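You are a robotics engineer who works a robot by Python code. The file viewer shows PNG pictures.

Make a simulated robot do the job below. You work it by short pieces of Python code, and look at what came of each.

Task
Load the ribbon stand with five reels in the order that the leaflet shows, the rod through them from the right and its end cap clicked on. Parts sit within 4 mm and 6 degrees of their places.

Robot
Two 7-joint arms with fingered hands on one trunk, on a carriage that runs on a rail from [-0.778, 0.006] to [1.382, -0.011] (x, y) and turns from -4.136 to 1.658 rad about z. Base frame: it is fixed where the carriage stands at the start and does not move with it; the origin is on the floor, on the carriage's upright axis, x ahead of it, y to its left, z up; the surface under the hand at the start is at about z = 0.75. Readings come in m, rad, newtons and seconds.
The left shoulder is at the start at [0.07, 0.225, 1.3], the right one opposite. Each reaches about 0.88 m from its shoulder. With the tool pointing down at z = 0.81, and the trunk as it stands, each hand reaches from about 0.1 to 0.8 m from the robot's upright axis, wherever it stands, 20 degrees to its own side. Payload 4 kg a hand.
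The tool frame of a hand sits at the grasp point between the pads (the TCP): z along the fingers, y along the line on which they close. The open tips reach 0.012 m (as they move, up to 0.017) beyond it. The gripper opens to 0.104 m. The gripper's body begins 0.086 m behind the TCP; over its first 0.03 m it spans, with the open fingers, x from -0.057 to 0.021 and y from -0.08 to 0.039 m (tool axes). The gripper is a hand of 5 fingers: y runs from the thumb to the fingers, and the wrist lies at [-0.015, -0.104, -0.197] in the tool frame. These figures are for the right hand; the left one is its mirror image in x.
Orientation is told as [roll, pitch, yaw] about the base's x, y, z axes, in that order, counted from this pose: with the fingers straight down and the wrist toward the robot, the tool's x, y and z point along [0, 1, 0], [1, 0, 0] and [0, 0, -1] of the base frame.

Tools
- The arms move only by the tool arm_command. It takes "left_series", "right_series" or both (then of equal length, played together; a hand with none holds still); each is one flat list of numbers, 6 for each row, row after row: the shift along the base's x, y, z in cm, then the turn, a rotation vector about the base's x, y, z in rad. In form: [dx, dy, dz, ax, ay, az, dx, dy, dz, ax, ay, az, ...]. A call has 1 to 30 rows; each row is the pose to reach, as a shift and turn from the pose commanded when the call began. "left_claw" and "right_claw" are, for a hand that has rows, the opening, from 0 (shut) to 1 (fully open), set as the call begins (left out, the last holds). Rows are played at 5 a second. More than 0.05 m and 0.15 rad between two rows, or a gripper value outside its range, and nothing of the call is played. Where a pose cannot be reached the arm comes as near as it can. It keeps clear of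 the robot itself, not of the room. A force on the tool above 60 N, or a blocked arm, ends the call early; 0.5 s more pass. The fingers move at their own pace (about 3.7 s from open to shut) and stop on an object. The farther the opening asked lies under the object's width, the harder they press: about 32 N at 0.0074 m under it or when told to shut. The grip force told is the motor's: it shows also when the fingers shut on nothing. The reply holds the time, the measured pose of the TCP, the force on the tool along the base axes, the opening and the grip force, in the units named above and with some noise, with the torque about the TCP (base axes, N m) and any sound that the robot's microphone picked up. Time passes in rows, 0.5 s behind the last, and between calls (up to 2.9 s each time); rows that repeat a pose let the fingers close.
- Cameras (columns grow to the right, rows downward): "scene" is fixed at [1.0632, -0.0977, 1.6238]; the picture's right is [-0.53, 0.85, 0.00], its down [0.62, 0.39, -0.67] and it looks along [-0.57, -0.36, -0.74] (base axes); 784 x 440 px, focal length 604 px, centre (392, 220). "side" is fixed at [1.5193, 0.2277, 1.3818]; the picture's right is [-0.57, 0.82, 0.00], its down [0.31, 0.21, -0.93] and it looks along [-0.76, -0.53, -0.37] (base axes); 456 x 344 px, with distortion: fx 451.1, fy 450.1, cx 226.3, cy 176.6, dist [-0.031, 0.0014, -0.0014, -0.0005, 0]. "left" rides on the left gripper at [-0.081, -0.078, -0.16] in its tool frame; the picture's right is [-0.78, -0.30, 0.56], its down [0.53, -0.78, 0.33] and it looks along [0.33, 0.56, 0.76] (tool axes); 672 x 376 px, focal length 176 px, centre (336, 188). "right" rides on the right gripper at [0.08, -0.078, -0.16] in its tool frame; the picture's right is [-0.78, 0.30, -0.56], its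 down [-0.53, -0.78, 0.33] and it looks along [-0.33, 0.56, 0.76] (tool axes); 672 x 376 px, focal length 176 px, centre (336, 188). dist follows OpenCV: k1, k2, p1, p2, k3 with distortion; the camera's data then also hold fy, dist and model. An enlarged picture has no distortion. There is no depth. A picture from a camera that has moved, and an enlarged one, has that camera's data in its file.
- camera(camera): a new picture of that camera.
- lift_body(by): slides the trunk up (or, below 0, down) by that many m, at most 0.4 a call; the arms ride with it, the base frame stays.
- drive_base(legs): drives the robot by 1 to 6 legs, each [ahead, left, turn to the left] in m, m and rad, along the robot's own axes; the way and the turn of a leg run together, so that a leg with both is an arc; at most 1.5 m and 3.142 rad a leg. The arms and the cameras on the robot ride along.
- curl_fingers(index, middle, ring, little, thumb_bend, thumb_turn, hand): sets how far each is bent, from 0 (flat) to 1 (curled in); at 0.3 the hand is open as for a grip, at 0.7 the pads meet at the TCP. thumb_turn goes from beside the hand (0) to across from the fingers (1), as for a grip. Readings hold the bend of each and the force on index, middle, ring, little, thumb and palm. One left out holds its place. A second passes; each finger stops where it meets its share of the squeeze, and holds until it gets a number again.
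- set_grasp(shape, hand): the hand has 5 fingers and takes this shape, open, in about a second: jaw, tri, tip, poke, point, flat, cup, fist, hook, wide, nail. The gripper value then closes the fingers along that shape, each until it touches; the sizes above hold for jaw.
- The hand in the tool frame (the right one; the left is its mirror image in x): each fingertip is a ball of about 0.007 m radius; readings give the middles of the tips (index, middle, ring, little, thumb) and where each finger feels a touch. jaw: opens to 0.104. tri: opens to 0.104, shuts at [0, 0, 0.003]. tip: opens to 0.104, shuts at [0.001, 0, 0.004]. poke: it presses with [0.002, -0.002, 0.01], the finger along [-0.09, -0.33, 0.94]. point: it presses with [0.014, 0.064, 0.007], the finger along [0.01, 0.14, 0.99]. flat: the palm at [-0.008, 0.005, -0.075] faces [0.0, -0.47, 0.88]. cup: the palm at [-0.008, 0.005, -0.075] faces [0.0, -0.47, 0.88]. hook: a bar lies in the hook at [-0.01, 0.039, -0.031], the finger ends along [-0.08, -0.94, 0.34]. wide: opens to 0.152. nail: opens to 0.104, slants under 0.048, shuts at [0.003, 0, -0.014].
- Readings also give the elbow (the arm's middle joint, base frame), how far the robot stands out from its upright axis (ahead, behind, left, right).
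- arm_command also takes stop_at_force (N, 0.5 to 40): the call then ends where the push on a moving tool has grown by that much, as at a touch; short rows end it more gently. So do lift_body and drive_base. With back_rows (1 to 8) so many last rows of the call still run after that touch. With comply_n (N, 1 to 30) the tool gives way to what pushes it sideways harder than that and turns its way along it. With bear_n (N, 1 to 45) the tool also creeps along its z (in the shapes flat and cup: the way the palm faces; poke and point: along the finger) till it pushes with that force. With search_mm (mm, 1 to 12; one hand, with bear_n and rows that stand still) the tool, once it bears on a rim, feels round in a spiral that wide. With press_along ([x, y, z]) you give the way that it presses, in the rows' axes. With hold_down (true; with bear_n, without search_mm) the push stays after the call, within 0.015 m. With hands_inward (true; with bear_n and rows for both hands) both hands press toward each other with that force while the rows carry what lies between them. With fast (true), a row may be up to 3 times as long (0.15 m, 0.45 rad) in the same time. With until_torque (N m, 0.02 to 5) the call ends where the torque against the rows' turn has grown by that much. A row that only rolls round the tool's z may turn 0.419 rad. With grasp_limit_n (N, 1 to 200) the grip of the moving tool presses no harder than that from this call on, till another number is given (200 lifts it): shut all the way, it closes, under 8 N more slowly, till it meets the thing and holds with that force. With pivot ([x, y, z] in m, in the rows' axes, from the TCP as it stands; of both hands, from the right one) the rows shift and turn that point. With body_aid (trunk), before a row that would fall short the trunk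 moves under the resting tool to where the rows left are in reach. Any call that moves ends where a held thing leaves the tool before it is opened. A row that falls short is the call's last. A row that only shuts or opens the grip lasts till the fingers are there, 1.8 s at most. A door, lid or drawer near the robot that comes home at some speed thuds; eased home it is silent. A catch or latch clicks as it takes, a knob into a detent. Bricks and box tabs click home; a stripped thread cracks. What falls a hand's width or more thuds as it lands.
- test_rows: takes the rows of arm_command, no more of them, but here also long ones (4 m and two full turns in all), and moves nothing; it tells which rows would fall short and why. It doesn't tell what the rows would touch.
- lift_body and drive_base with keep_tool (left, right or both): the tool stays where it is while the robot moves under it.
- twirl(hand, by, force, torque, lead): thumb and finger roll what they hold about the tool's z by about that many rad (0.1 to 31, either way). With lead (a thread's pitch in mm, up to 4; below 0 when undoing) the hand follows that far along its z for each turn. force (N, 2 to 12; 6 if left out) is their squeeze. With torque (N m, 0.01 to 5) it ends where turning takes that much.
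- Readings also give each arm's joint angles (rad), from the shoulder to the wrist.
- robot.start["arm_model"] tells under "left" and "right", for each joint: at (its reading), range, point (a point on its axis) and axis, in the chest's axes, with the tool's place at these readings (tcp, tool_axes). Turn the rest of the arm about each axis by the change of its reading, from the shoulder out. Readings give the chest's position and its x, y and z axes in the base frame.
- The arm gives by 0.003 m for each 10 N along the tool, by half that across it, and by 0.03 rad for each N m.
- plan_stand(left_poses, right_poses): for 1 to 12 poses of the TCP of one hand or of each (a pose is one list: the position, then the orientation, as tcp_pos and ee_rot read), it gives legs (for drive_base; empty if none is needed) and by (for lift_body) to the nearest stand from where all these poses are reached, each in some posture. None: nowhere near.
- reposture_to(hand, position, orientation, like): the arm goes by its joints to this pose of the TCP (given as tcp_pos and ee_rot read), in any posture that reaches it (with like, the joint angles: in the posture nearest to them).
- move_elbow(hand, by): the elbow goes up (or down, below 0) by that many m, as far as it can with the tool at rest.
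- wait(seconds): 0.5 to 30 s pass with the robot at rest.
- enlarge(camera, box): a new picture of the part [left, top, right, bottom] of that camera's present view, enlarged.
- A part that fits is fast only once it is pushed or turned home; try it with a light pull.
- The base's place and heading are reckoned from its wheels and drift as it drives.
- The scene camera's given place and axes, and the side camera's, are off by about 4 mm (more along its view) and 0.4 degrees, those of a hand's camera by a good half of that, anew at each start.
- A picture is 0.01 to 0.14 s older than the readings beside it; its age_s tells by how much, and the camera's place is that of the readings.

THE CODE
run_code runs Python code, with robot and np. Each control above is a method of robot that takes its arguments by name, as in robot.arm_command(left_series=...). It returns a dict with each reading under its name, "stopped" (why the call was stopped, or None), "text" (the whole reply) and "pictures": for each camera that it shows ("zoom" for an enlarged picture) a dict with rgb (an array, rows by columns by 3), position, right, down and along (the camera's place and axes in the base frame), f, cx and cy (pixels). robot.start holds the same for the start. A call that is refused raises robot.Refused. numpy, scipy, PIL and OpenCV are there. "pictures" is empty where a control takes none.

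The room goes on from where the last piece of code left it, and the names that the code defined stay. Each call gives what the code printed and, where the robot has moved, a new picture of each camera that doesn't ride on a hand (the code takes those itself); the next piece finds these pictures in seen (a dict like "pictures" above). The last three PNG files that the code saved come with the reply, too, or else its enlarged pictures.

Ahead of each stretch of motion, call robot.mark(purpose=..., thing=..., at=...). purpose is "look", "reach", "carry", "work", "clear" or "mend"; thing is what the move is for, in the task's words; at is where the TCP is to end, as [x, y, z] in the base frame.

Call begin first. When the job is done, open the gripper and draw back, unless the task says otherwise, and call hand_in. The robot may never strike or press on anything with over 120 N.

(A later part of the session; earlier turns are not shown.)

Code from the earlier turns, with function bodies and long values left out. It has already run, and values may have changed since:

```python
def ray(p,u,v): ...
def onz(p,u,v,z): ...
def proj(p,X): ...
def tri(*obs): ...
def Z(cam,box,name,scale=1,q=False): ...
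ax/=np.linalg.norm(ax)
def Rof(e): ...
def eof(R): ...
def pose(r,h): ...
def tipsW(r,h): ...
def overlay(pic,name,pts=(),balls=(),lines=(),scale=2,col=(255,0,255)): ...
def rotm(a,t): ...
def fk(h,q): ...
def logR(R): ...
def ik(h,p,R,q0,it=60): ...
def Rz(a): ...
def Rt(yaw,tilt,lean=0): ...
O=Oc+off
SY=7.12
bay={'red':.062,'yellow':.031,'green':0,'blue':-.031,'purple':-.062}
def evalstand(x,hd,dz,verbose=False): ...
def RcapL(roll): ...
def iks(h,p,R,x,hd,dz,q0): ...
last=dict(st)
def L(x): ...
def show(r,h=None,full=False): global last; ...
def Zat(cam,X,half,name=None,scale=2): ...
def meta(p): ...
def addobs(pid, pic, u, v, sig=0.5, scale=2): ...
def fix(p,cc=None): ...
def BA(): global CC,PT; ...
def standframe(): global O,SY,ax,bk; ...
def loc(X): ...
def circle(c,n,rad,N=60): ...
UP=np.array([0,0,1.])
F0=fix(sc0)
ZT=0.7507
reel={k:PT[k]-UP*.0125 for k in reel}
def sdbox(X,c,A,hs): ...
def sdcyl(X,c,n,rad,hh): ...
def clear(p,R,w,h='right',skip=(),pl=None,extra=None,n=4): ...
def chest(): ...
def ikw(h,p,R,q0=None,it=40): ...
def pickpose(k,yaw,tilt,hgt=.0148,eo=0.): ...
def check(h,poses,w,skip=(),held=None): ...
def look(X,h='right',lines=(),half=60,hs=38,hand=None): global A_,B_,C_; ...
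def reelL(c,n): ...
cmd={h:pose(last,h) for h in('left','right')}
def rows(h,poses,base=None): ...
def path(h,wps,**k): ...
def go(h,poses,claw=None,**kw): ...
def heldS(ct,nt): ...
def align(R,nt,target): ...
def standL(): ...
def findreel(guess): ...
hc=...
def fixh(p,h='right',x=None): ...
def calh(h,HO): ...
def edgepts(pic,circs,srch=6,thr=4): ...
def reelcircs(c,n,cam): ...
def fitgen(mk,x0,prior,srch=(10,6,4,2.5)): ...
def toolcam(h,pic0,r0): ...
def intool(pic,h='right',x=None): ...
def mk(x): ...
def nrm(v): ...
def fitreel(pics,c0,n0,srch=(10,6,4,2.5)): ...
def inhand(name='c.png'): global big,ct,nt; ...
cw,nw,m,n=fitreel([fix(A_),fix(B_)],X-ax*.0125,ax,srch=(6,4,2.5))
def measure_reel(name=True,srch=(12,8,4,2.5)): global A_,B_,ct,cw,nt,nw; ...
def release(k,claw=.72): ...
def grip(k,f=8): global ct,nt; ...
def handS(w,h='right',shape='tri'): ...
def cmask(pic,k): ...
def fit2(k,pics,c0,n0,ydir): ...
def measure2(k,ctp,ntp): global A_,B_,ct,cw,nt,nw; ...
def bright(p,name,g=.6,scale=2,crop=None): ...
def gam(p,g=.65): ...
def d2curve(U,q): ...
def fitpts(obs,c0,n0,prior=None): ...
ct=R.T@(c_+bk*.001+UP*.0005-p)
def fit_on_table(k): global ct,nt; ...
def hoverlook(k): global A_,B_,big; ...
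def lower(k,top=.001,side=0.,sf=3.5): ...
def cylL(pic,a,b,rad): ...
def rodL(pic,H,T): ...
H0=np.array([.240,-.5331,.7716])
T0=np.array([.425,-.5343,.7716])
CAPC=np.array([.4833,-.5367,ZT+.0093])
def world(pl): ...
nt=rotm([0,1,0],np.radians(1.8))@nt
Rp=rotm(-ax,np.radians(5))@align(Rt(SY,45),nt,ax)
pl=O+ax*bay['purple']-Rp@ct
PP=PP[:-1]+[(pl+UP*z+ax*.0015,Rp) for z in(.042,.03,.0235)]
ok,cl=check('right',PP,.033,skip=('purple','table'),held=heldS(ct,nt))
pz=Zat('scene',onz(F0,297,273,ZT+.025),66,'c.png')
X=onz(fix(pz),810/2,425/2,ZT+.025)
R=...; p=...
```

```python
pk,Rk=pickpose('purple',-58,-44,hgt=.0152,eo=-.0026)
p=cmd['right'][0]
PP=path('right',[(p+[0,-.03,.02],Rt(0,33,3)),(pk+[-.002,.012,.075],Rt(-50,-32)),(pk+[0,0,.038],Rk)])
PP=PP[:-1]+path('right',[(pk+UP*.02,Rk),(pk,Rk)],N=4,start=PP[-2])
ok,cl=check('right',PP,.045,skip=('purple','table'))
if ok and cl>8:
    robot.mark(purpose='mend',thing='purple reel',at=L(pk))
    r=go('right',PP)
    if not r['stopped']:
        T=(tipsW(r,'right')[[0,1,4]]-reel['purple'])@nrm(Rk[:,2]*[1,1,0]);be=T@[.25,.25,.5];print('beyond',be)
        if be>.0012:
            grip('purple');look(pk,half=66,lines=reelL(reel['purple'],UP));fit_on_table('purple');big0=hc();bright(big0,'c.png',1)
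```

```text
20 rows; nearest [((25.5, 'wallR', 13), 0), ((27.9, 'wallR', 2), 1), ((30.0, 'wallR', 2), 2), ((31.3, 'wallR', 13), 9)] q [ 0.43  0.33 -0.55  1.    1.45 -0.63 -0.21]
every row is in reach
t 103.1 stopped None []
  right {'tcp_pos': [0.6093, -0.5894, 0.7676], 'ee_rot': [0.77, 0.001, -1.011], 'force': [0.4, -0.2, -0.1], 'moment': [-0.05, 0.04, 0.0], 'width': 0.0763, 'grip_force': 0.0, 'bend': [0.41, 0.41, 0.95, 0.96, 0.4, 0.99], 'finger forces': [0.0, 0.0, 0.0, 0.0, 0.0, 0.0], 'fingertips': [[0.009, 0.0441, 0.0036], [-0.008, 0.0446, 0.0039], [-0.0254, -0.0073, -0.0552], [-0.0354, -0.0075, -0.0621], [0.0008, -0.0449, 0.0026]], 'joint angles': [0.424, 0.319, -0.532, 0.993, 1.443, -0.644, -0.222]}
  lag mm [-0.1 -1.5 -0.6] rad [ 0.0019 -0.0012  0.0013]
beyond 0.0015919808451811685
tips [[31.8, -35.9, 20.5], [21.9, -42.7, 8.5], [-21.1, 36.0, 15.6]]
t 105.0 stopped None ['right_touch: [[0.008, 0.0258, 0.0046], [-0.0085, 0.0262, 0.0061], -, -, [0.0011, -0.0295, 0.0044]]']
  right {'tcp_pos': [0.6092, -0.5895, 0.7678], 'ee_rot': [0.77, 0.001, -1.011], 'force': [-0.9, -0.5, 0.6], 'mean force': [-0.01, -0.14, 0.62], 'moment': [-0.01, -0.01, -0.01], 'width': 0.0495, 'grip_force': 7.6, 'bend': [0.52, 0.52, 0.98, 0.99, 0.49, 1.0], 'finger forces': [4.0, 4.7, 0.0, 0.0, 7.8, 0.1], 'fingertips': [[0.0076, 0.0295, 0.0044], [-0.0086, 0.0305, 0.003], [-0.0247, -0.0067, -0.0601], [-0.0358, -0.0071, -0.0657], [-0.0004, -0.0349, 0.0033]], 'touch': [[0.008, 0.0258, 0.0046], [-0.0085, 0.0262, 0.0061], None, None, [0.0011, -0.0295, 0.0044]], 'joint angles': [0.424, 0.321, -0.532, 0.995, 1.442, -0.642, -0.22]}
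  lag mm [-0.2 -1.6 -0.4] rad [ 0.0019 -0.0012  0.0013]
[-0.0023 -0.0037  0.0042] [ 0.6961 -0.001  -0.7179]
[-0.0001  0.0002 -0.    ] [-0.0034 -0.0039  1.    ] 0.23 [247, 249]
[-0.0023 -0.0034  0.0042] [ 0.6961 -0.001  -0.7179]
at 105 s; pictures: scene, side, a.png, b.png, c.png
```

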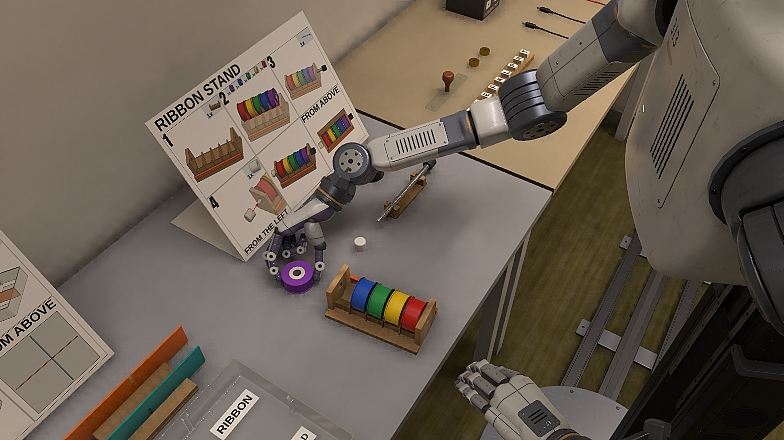

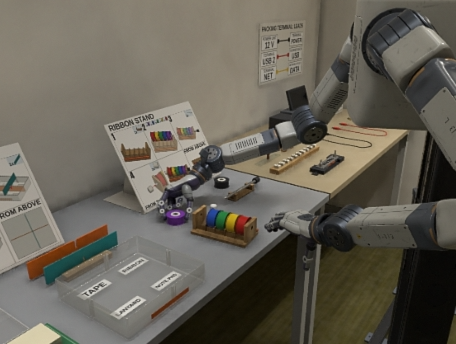

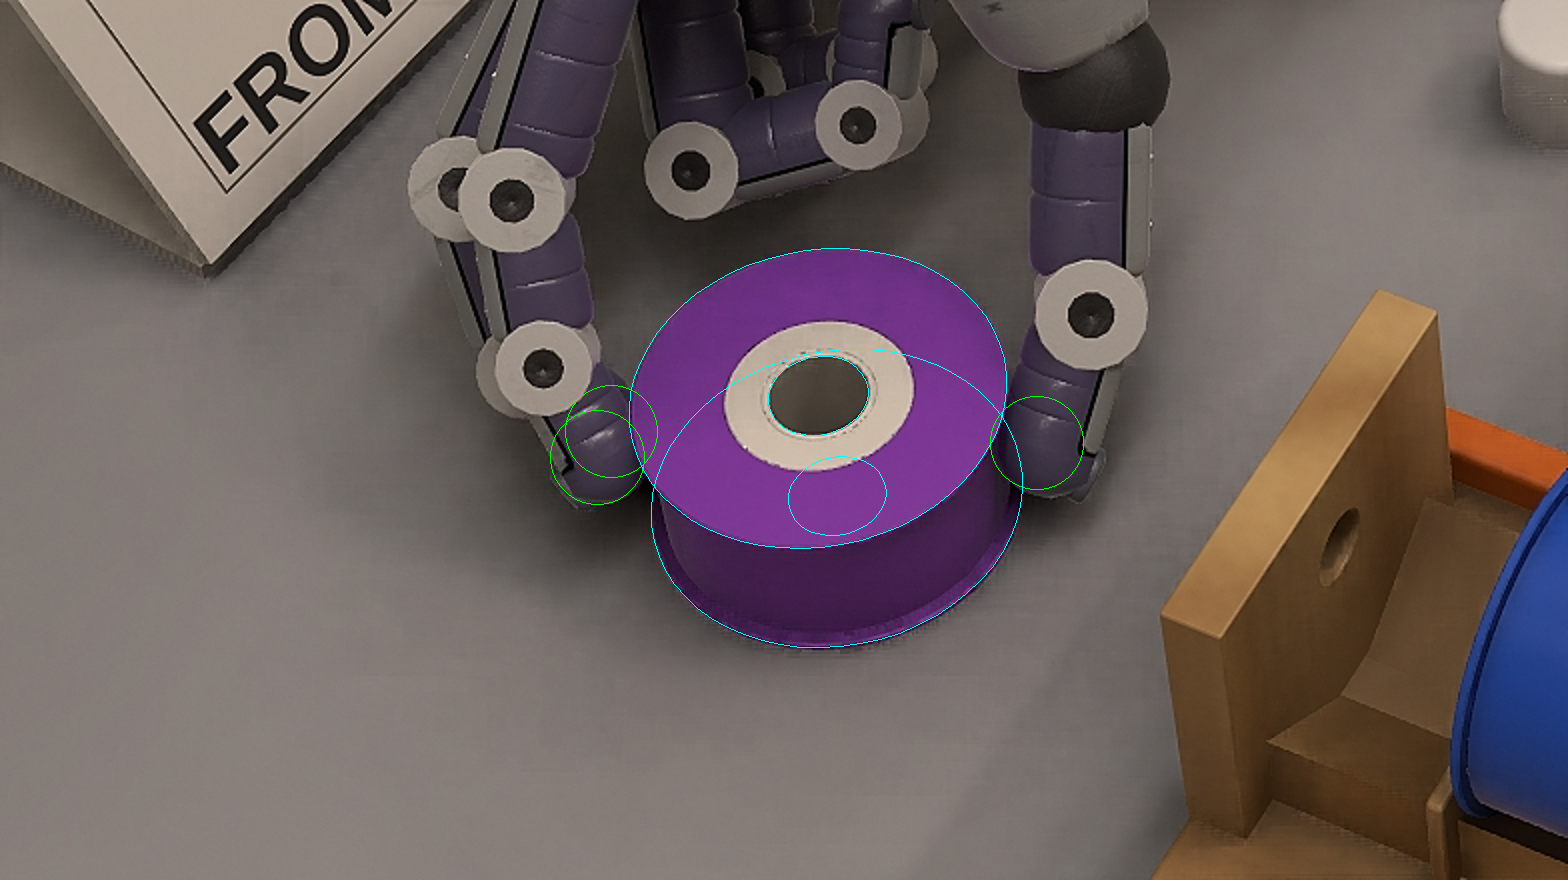

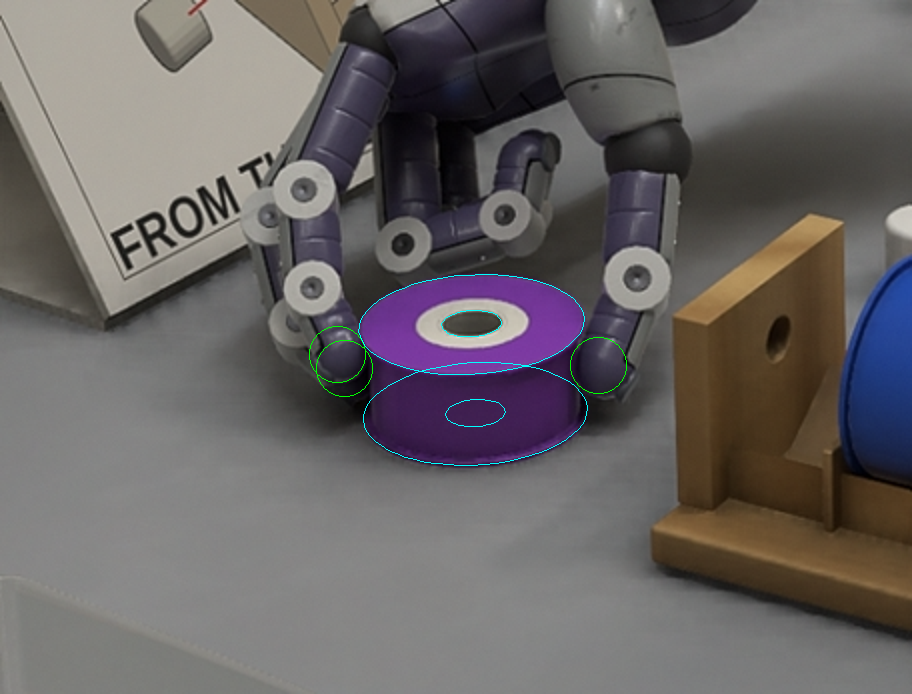

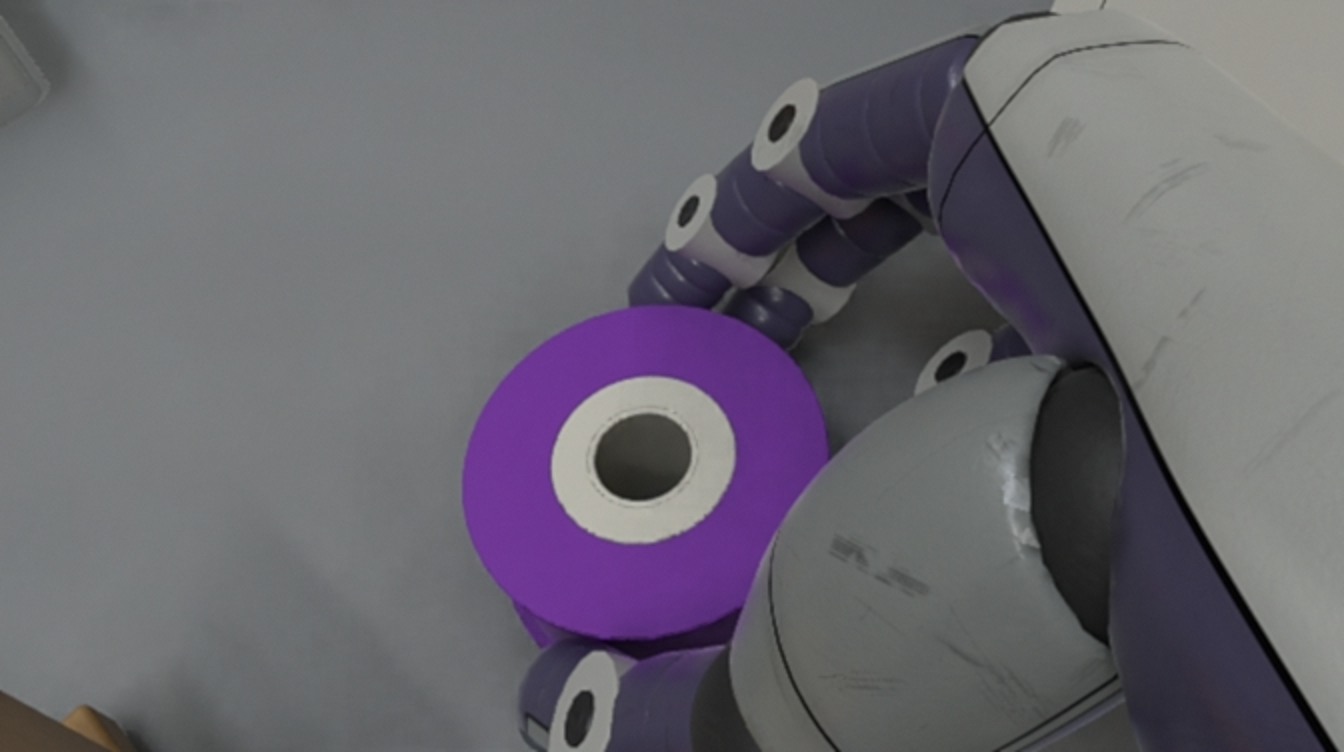

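```python
nt=rotm([0,1,0],np.radians(1.8))@nt
Rp=rotm(-ax,np.radians(5))@align(Rt(SY,45),nt,ax);pl=O+ax*bay['purple']-Rp@ct
p=cmd['right'][0]
PP=path('right',[(p+[0,.001,.02],Rt(-57,-42)),(p+[0,.02,.06],Rt(-32,-5)),(pl+[.003,-.045,.068],Rt(-2,36,3)),(pl+UP*.052+ax*.002,Rp)],step=.028,astep=.125)
ok,cl=check('right',PP,.033,skip=('purple','table'),held=heldS(ct,nt))
if ok and cl>2:
    robot.mark(purpose='carry',thing='purple reel',at=L(pl))
    r=go('right',PP);hoverlook('purple');big=hc();bright(big,'c.png',1)
```

```text
19 rows; nearest [((4.1, 'blue', 25), 18), ((8.5, 'wallR', 23), 17), ((15.0, 'wallR', 23), 16), ((23.6, 'wallR', 25), 15)] q [ 0.3   0.6  -1.1   1.89 -0.29 -0.66 -0.01]
every row is in reach
t 109.3 stopped None ['right_touch: [[0.0081, 0.025, 0.004], [-0.0079, 0.0246, 0.0048], -, -, [-0.0007, -0.0299, 0.0038]]']
  right {'tcp_pos': [0.5993, -0.4736, 0.8462], 'ee_rot': [-0.835, -0.084, 0.12], 'force': [0.0, -0.4, -1.6], 'moment': [0.0, 0.03, -0.02], 'width': 0.0495, 'grip_force': 7.9, 'bend': [0.52, 0.52, 1.0, 1.0, 0.49, 1.0], 'finger forces': [4.0, 4.0, 0.0, 0.1, 8.0, 0.1], 'fingertips': [[0.0076, 0.0295, 0.0044], [-0.0087, 0.0305, 0.0044], [-0.025, -0.0047, -0.0651], [-0.0368, -0.0059, -0.0706], [-0.0004, -0.0349, 0.0033]], 'touch': [[0.0081, 0.025, 0.004], [-0.0079, 0.0246, 0.0048], None, None, [-0.0007, -0.0299, 0.0038]], 'joint angles': [0.293, 0.602, -1.098, 1.888, -0.298, -0.665, -0.009]}
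  lag mm [-1.4  1.  -1. ] rad [-0.0032  0.0029  0.0002]
prior [ -0.  -58.9  51.1] reel at [ -0.2 -59.   51.1] axis [0.0073 0.9999 0.0108] [67, 66]
 in tool [-2.3612 -2.337   4.2588] [ 0.6636  0.0077 -0.7481] tips rel. reel [array([32.4,  6.6, -4.8]), array([32.3, -4.4,  7.3]), array([-32.4,   2. ,  -3.5])]
at 109 s; pictures: scene, side, a.png, b.png, c.png
```

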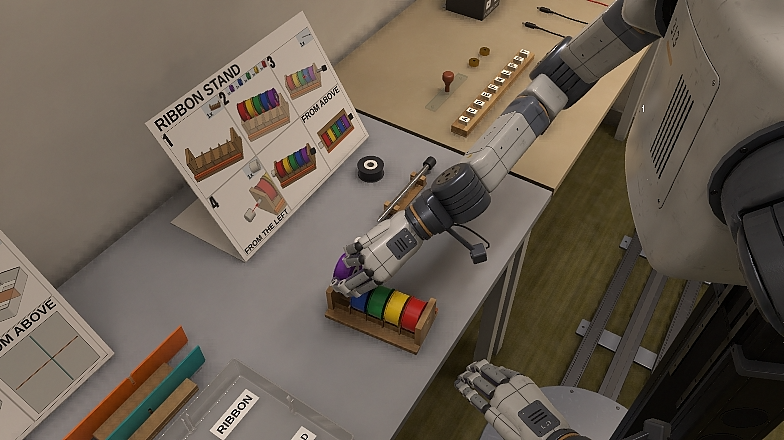

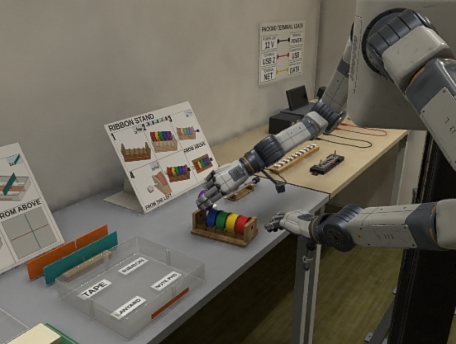

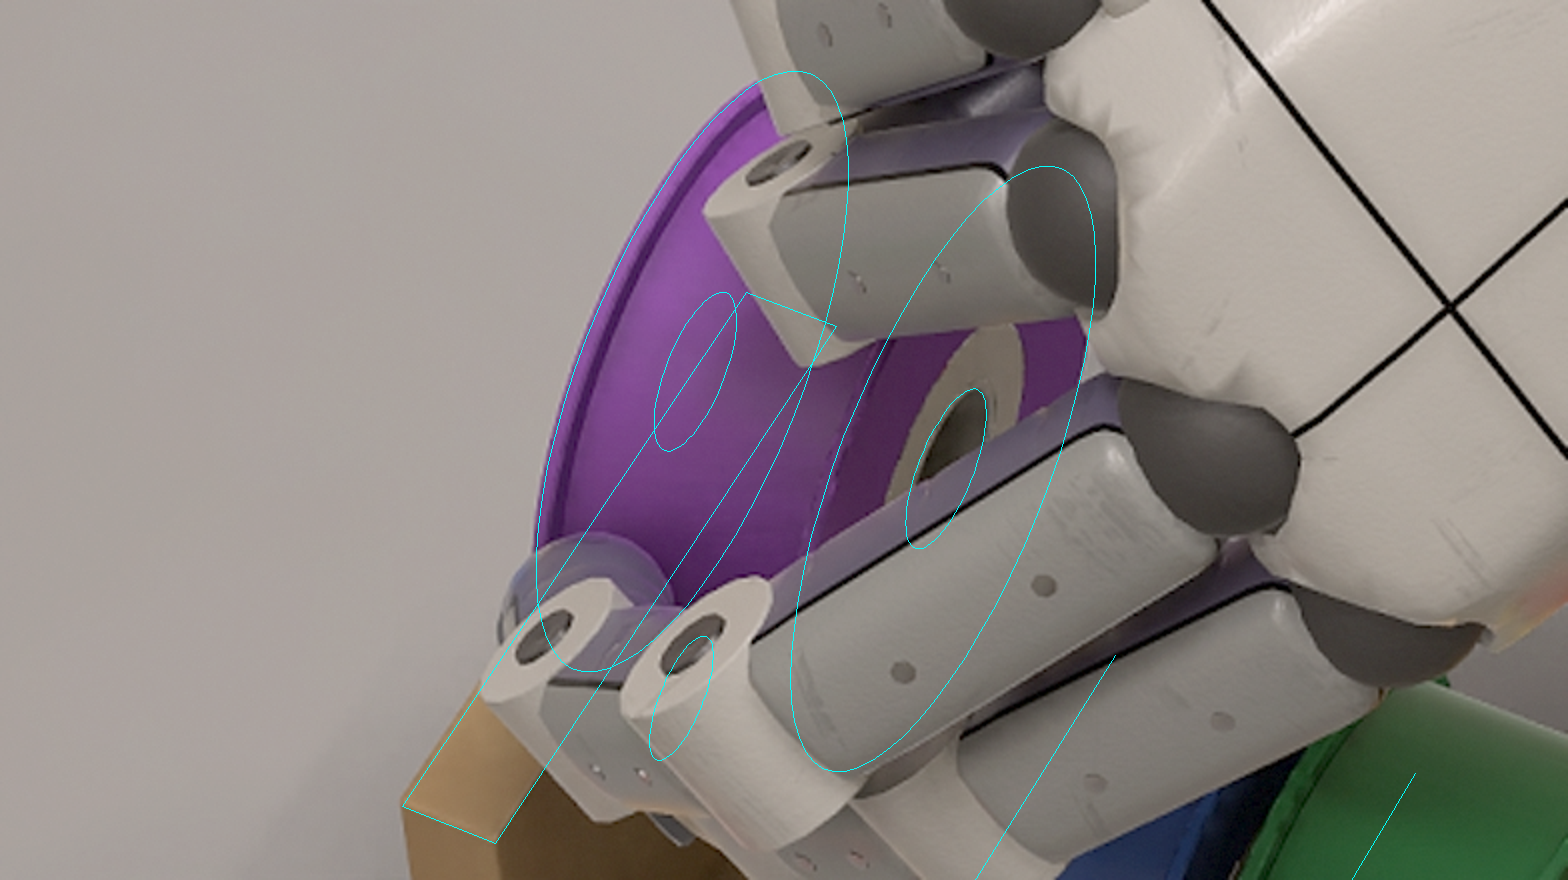

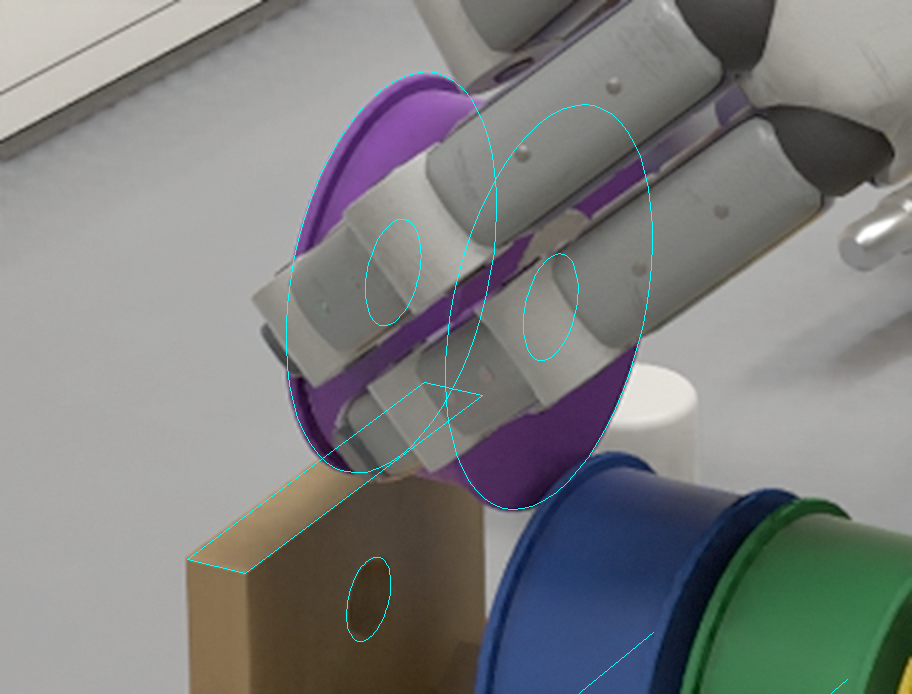

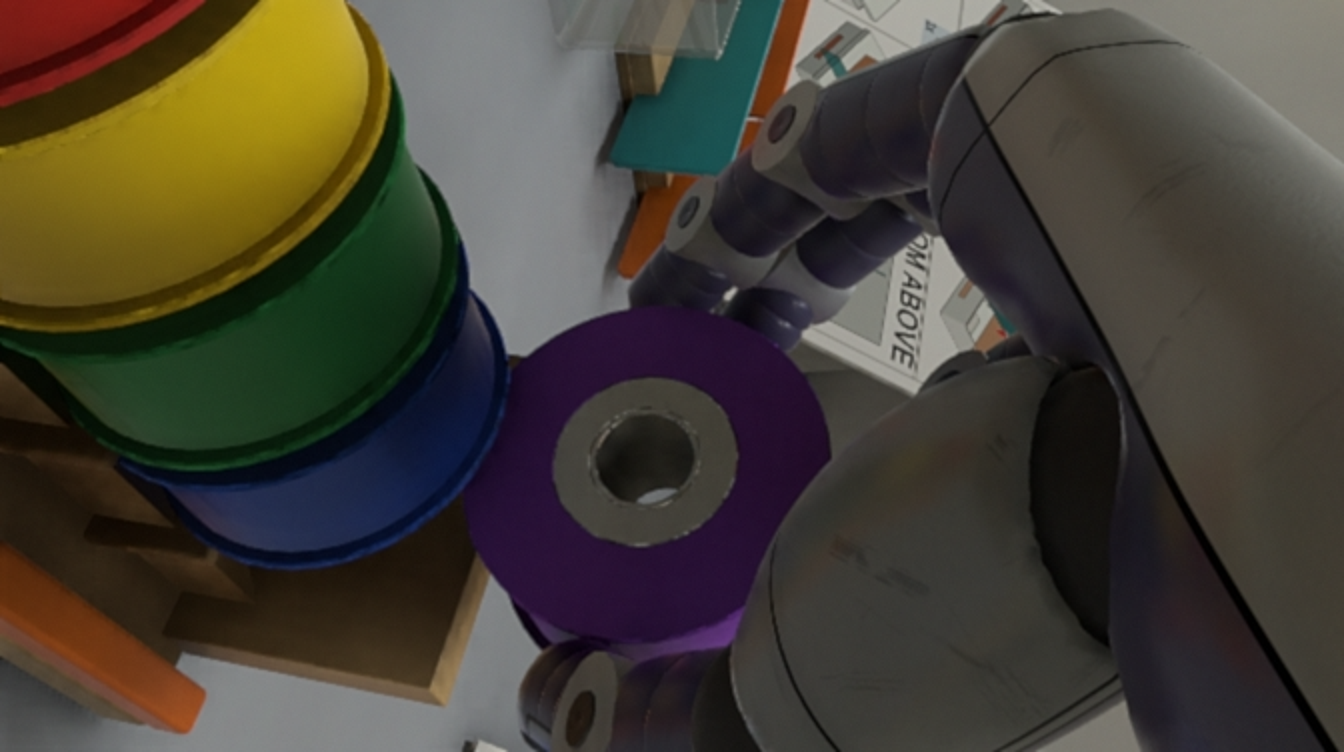

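```python
R1=align(cmd['right'][1],nt,ax);pl=O+ax*bay['purple']-R1@ct
r=go('right',[(pl+UP*z+ax*a,R1) for z,a in((.048,.002),(.043,.002),(.038,.0015),(.033,.001),(.028,.0005),(.0225,.0003))],stop_at_force=3)
hoverlook('purple')
if not r['stopped'] and abs(loc(cw)[1]+62.1)<1.3 and abs(nw[2])<.02:
    r=lower('purple',top=.001,side=.0008);hoverlook('purple')
```

```text
t 111.0 stopped None ['right_touch: [[0.0076, 0.0247, 0.0034], [-0.0085, 0.0244, 0.0048], -, -, [0.0004, -0.0305, 0.0039]]']
  right {'tcp_pos': [0.6, -0.477, 0.8162], 'ee_rot': [-0.843, -0.089, 0.128], 'force': [0.4, 0.1, -0.3], 'moment': [0.01, 0.0, -0.02], 'width': 0.0495, 'grip_force': 7.5, 'bend': [0.52, 0.52, 1.0, 1.0, 0.49, 1.0], 'finger forces': [4.1, 4.0, 0.0, 0.0, 8.0, 0.1], 'fingertips': [[0.0076, 0.0295, 0.0044], [-0.0087, 0.0305, 0.0044], [-0.025, -0.0047, -0.0651], [-0.0368, -0.0059, -0.0706], [-0.0004, -0.0349, 0.0033]], 'touch': [[0.0076, 0.0247, 0.0034], [-0.0085, 0.0244, 0.0048], None, None, [0.0004, -0.0305, 0.0039]], 'joint angles': [0.269, 0.576, -1.094, 1.789, -0.38, -0.574, 0.044]}
  lag mm [ 0.2 -0.7 -1.3] rad [ 0.003  -0.0014  0.    ]
prior [  0.3 -62.5  21.2] reel at [  0.1 -62.4  21.7] axis [0.002  0.9999 0.0156] [66, 51]
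 in tool [-2.6806 -2.3568  3.8528] [ 0.6542  0.0108 -0.7563] tips rel. reel [array([32.4,  6.7, -5.2]), array([32.4, -4.2,  7. ]), array([-32.3,   1.7,  -4.2])]
t 112.8 stopped None ['right_touch: [[0.0079, 0.0246, 0.0044], [-0.0078, 0.0253, 0.0057], -, -, [0.0, -0.03, 0.0037]]']
  right {'tcp_pos': [0.5998, -0.4775, 0.7952], 'ee_rot': [-0.856, -0.086, 0.128], 'force': [0.3, -0.6, -0.3], 'moment': [0.01, -0.03, -0.01], 'width': 0.0495, 'grip_force': 8.3, 'bend': [0.52, 0.52, 1.0, 1.0, 0.49, 1.0], 'finger forces': [4.0, 4.0, 0.0, 0.0, 8.0, 0.0], 'fingertips': [[0.0076, 0.0295, 0.0044], [-0.0087, 0.0305, 0.0044], [-0.025, -0.0047, -0.0651], [-0.0368, -0.0059, -0.0706], [-0.0004, -0.0349, 0.0033]], 'touch': [[0.0079, 0.0246, 0.0044], [-0.0078, 0.0253, 0.0057], None, None, [0.0, -0.03, 0.0037]], 'joint angles': [0.23, 0.541, -1.07, 1.716, -0.457, -0.52, 0.068]}
  lag mm [-0.8 -1.1 -0.3] rad [ 0.0024  0.0015 -0.0032]
prior [  0.  -62.9   0.7] reel at [ -0.  -62.6   0.1] axis [0.002  1.     0.0031] [58, 46]
 in tool [-1.99   -2.2193  3.9918] [ 0.6537  0.0097 -0.7567] tips rel. reel [array([32.2,  6.2, -4.8]), array([32.2, -4.5,  7.6]), array([-32.5,   1.3,  -3.6])]
at 113 s; pictures: scene, side, a.png, b.png
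```

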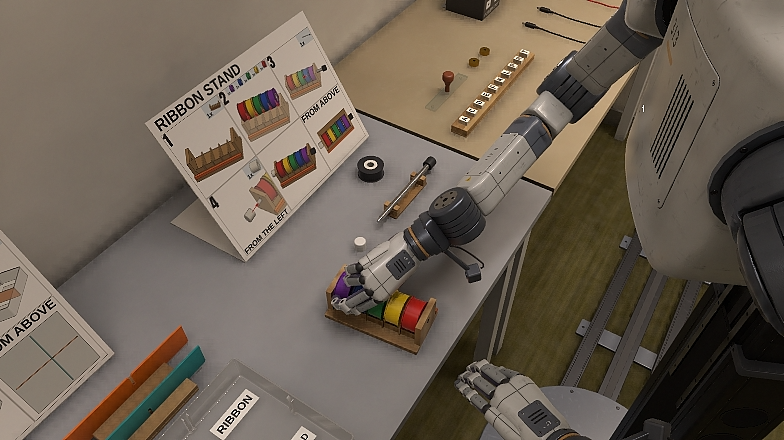

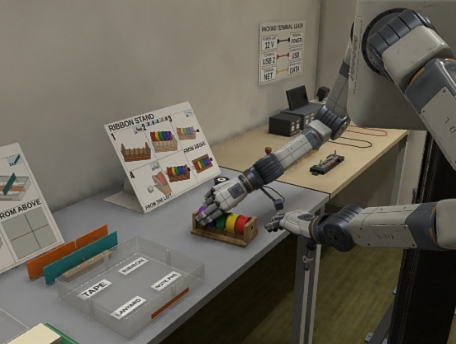

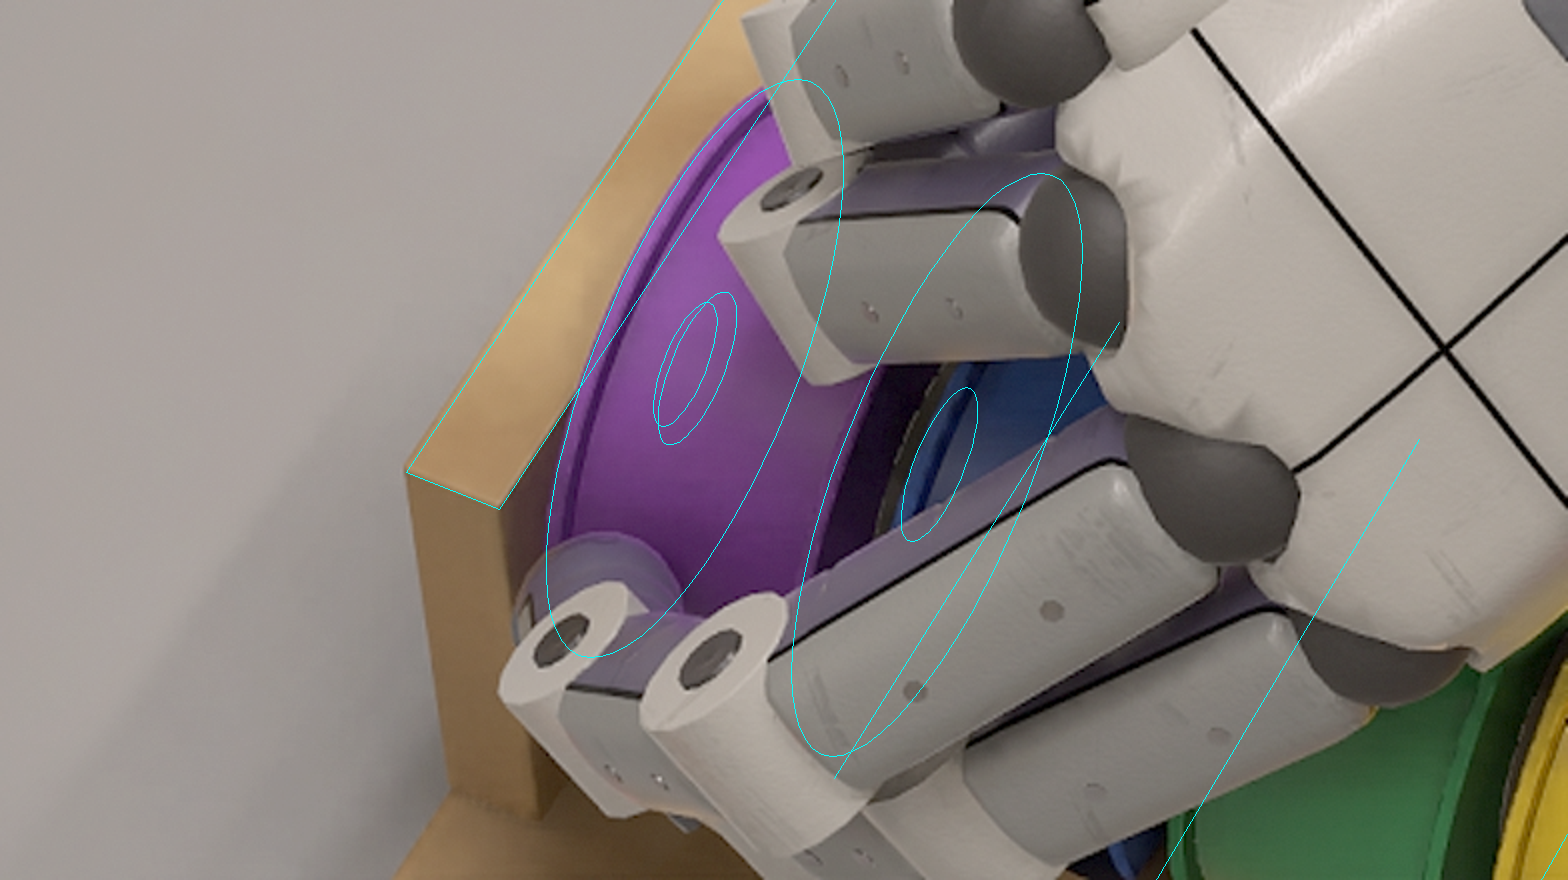

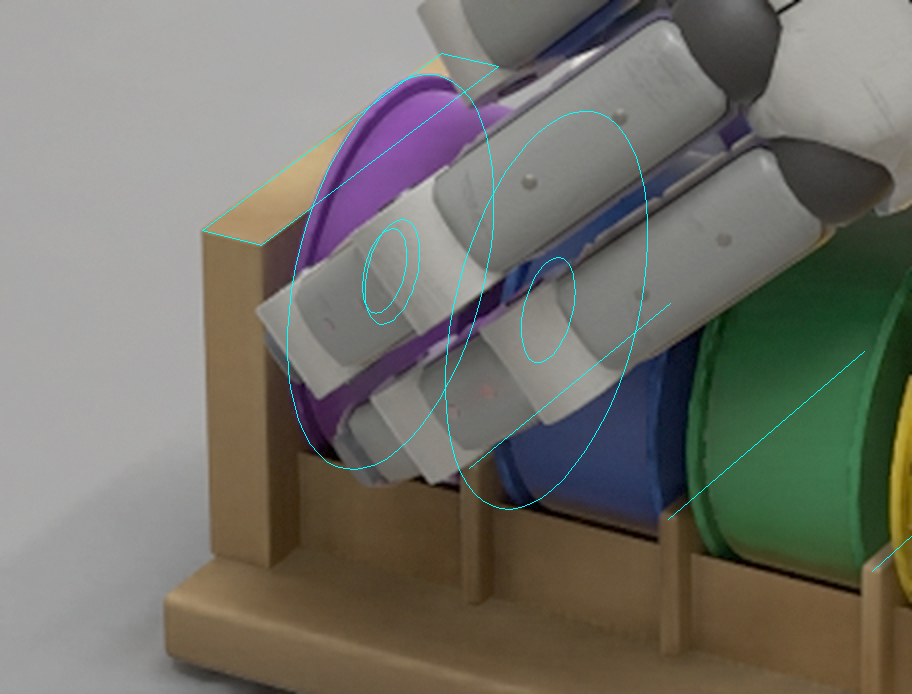

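```python
r=release('purple',claw=.68)
r=robot.set_grasp(shape='tri',hand='left');show(r,'left')
def armS(h,p,R,w,q0):
    q,e,mg,fo=ikw(h,p,R,q0,12);X=handS(w,h);c,Rb=chest();sh=Rb@np.array([.07,.225 if h=='left' else -.225,0])+c
    return q,np.vstack([np.c_[p+X[:,:3]@R.T,X[:,3]],fo,np.c_[np.linspace(sh,fo[0,:3],5),np.full(5,.07)]])
def pad(A,B,a0=0,b0=0):
    A=[cmd['right']]*a0+A;B=[cmd['left']]*b0+B;n=max(len(A),len(B));return A+[A[-1]]*(n-len(A)),B+[B[-1]]*(n-len(B))
def between(A,B,wr,wl):
    qr=last['right_joint angles'];ql=last['left_joint angles'];o=[]
    for a_,b_ in zip(A,B):
        qr,X=armS('right',*a_,wr,qr);ql,Y=armS('left',*b_,wl,ql)
        o.append(int(1000*(np.linalg.norm(X[:,None,:3]-Y[None,:,:3],axis=2)-X[:,None,3]-Y[None,:,3]).min()))
    print('arm to arm',o);return min(o)
def go2(A,B,cr=None,cl=None,**kw):
    for i in range(0,len(A),30):
        a=dict(right_series=rows('right',A[i:i+30]),left_series=rows('left',B[i:i+30]))
        if cr is not None:a['right_claw']=cr
        if cl is not None:a['left_claw']=cl
        r=robot.arm_command(**a,**kw);show(r);j=min(i+29,len(A)-1);cmd['right']=A[j];cmd['left']=B[j]
        if r['stopped']:
            for h in cmd:cmd[h]=pose(r,h)
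            break
    for h in cmd:p,R=pose(r,h);print('  lag',h,np.round((p-cmd[h][0])*1000,1),logR(R@cmd[h][1].T))
    return r
rd=nrm(T0-H0);Rr=Rt(-90+np.degrees(np.arctan2(rd[1],rd[0])),0);pr=H0+rd*.0615+UP*.0027+Rr[:,1]*.001
p=cmd['right'][0]
PR=path('right',[(p+[-.035,-.012,.022],Rt(0,38,3)),(pr+[.07,.01,.075],Rt(-78,6)),(pr+[.004,0,.04],Rr),(pr+UP*.022,Rr)])
Rc=Rt(-145,0);pc=np.r_[CAPC[:2],ZT+.0118+.0035]
p=cmd['left'][0]
PL=path('left',[(np.array([.64,-.27,.885]),Rt(-125,0,-17)),(np.array([.53,-.46,.885]),Rt(-140,0,-4)),(pc+[.002,.005,.06],Rc),(pc+UP*.025,Rc)])
okr=check('right',PR,.04,skip=('table',));okl=check('left',PL,.045,skip=('table',))
PR,PL=pad(PR,PL,0,7);between(PR,PL,.04,.05)
print(clear(pc,Rc,.026,'left'),clear(pr,Rr,.02),clear(pr,Rr,.011))
```

```text
t 115.2 stopped None []
  right {'tcp_pos': [0.5994, -0.4754, 0.8299], 'ee_rot': [-0.855, -0.084, 0.13], 'force': [1.5, 0.1, -0.4], 'moment': [0.01, -0.01, -0.02], 'width': 0.0727, 'grip_force': 0.2, 'bend': [0.43, 0.42, 0.95, 0.96, 0.42, 0.99], 'finger forces': [0.1, 0.0, 0.1, 0.0, 0.0, 0.0], 'fingertips': [[0.0095, 0.0432, 0.0038], [-0.0092, 0.0433, 0.0044], [-0.0248, -0.0066, -0.0564], [-0.036, -0.0074, -0.0622], [0.0001, -0.0425, 0.0031]], 'joint angles': [0.272, 0.586, -1.093, 1.833, -0.365, -0.611, 0.017]}
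  lag mm [-1.2  1.  -0.6] rad [ 0.0032  0.0036 -0.0011]
t 116.1 stopped None []
  left {'tcp_pos': [0.6787, -0.1652, 0.8408], 'ee_rot': [0.001, -0.438, -2.019], 'force': [0.1, -0.2, 0.8], 'moment': [-0.01, -0.03, 0.02], 'width': 0.102, 'grip_force': 0.0, 'bend': [0.31, 0.3, 0.94, 0.93, 0.3, 0.97], 'finger forces': [0.0, 0.0, 0.0, 0.0, 0.0, 0.0], 'fingertips': [[-0.0075, 0.0579, 0.0032], [0.0088, 0.0592, 0.0046], [0.0246, -0.007, -0.0531], [0.0376, -0.0101, -0.0557], [0.0003, -0.0586, 0.0016]], 'joint angles': [-0.705, 0.937, -0.457, 2.19, 0.613, -0.042, -0.325]}
18 rows; nearest [((13.3, 'purple', 2), 2), ((13.7, 'purple', 2), 1), ((14.2, 'purple', 2), 0), ((16.7, 'purple', 2), 3)] q [-0.22  0.78 -0.31  1.93  0.06 -1.06  1.09]
every row is in reach
14 rows; nearest [((20.2, 'rod', 2), 13), ((26.8, 'rod', 2), 12), ((40.0, 'wallR', 13), 11), ((47.2, 'yellow', 13), 7)] q [ 0.76 -0.13 -1.2   0.9   1.01 -0.82 -0.59]
every row is in reach
arm to arm [163, 173, 183, 183, 183, 185, 187, 176, 153, 127, 107, 92, 82, 72, 72, 76, 72, 72, 76, 68, 68]
[(3.5, 'table', 5), (7.3, 'cap', 5), (17.7, 'rod', 1), (31.9, 'strip', 12)] [(3.3, 'cradle', 5), (6.5, 'rod', 5), (11.8, 'table', 5), (31.7, 'black', 4)] [(-2.4, 'rod', 5), (2.8, 'cradle', 5), (11.8, 'table', 5), (36.6, 'black', 4)]
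at 116 s; pictures: scene, side
```

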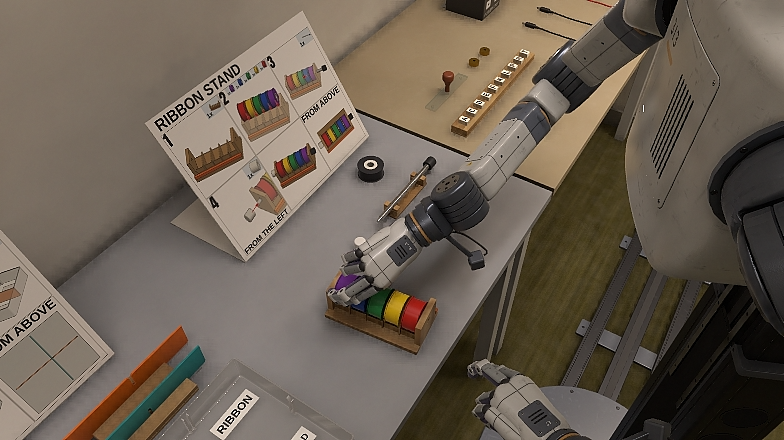

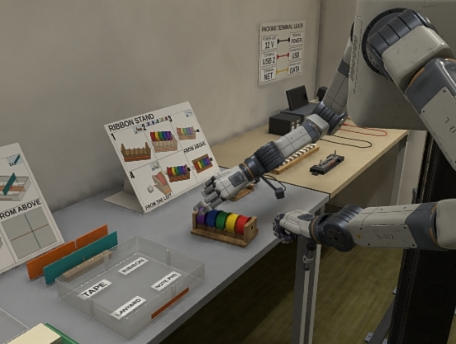

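```python
pr=H0+rd*.0615+UP*.0024+Rr[:,1]*.001
p=cmd['right'][0]
PR=path('right',[(p+[-.015,-.006,.034],Rt(3,43,4)),(pr+[.07,.01,.075],Rt(-78,6)),(pr+[.006,0,.038],Rr),(pr+UP*.02+rd*.001,Rr)])
PR=PR[:-1]+[(pr+UP*z,Rr) for z in(.013,.006,.0015,0)]
ok,cl=check('right',PR,.024,skip=('table',))
if ok and cl>2:
    robot.mark(purpose='reach',thing='rod',at=L(pr))
    r=go('right',PR,claw=.27)
    T=tipsW(r,'right')[[0,1,4]]-H0;print(np.round(1000*np.c_[T@rd,T@Rr[:,1],T[:,2]],1))
    Bl=[(t,.0062) for t in tipsW(last,'right')[[0,1,4]]]
    A_=Zat('scene',pr+rd*.02,50);B_=Zat('side',pr+rd*.02,26)
    overlay(gam(fix(A_)),'a.png',lines=rodL(fix(A_),H0,T0),balls=Bl);overlay(gam(fix(B_)),'b.png',lines=rodL(fix(B_),H0,T0),balls=Bl)
    C_=Zat('scene',O,70);overlay(fix(C_),'c.png',lines=standL()+[circle(O+ax*(b+s),ax,.028) for b in bay.values() for s in(-.0125,.0125)])
```

```text
21 rows; nearest [((5.0, 'cradle', 5), 19), ((5.0, 'cradle', 5), 20), ((5.3, 'cradle', 5), 18), ((8.3, 'cradle', 5), 17)] q [-0.23  0.7  -0.28  1.87  0.03 -1.01  1.04]
every row is in reach
t 120.7 stopped None []
  right {'tcp_pos': [0.3011, -0.535, 0.7732], 'ee_rot': [-0.005, 0.005, -1.573], 'force': [0.0, 0.5, -0.1], 'moment': [-0.01, -0.01, 0.04], 'width': 0.0288, 'grip_force': 0.0, 'bend': [0.59, 0.59, 0.95, 0.96, 0.6, 1.0], 'finger forces': [0.0, 0.1, 0.1, 0.0, 0.0, 0.0], 'fingertips': [[0.0086, 0.0203, 0.0042], [-0.009, 0.0222, 0.0046], [-0.025, -0.0068, -0.0558], [-0.0358, -0.0079, -0.0605], [0.0004, -0.0224, 0.0027]], 'joint angles': [-0.223, 0.712, -0.293, 1.864, 0.033, -1.019, 1.044]}
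  lag mm [-0.4 -0.5 -0.8] rad [0.005  0.005  0.0043]
[[ 69.8  21.7  -2.7]
 [ 52.2  23.7  -3.1]
 [ 61.4 -20.9  -1. ]]
at 121 s; pictures: scene, side, a.png, b.png, c.png
```

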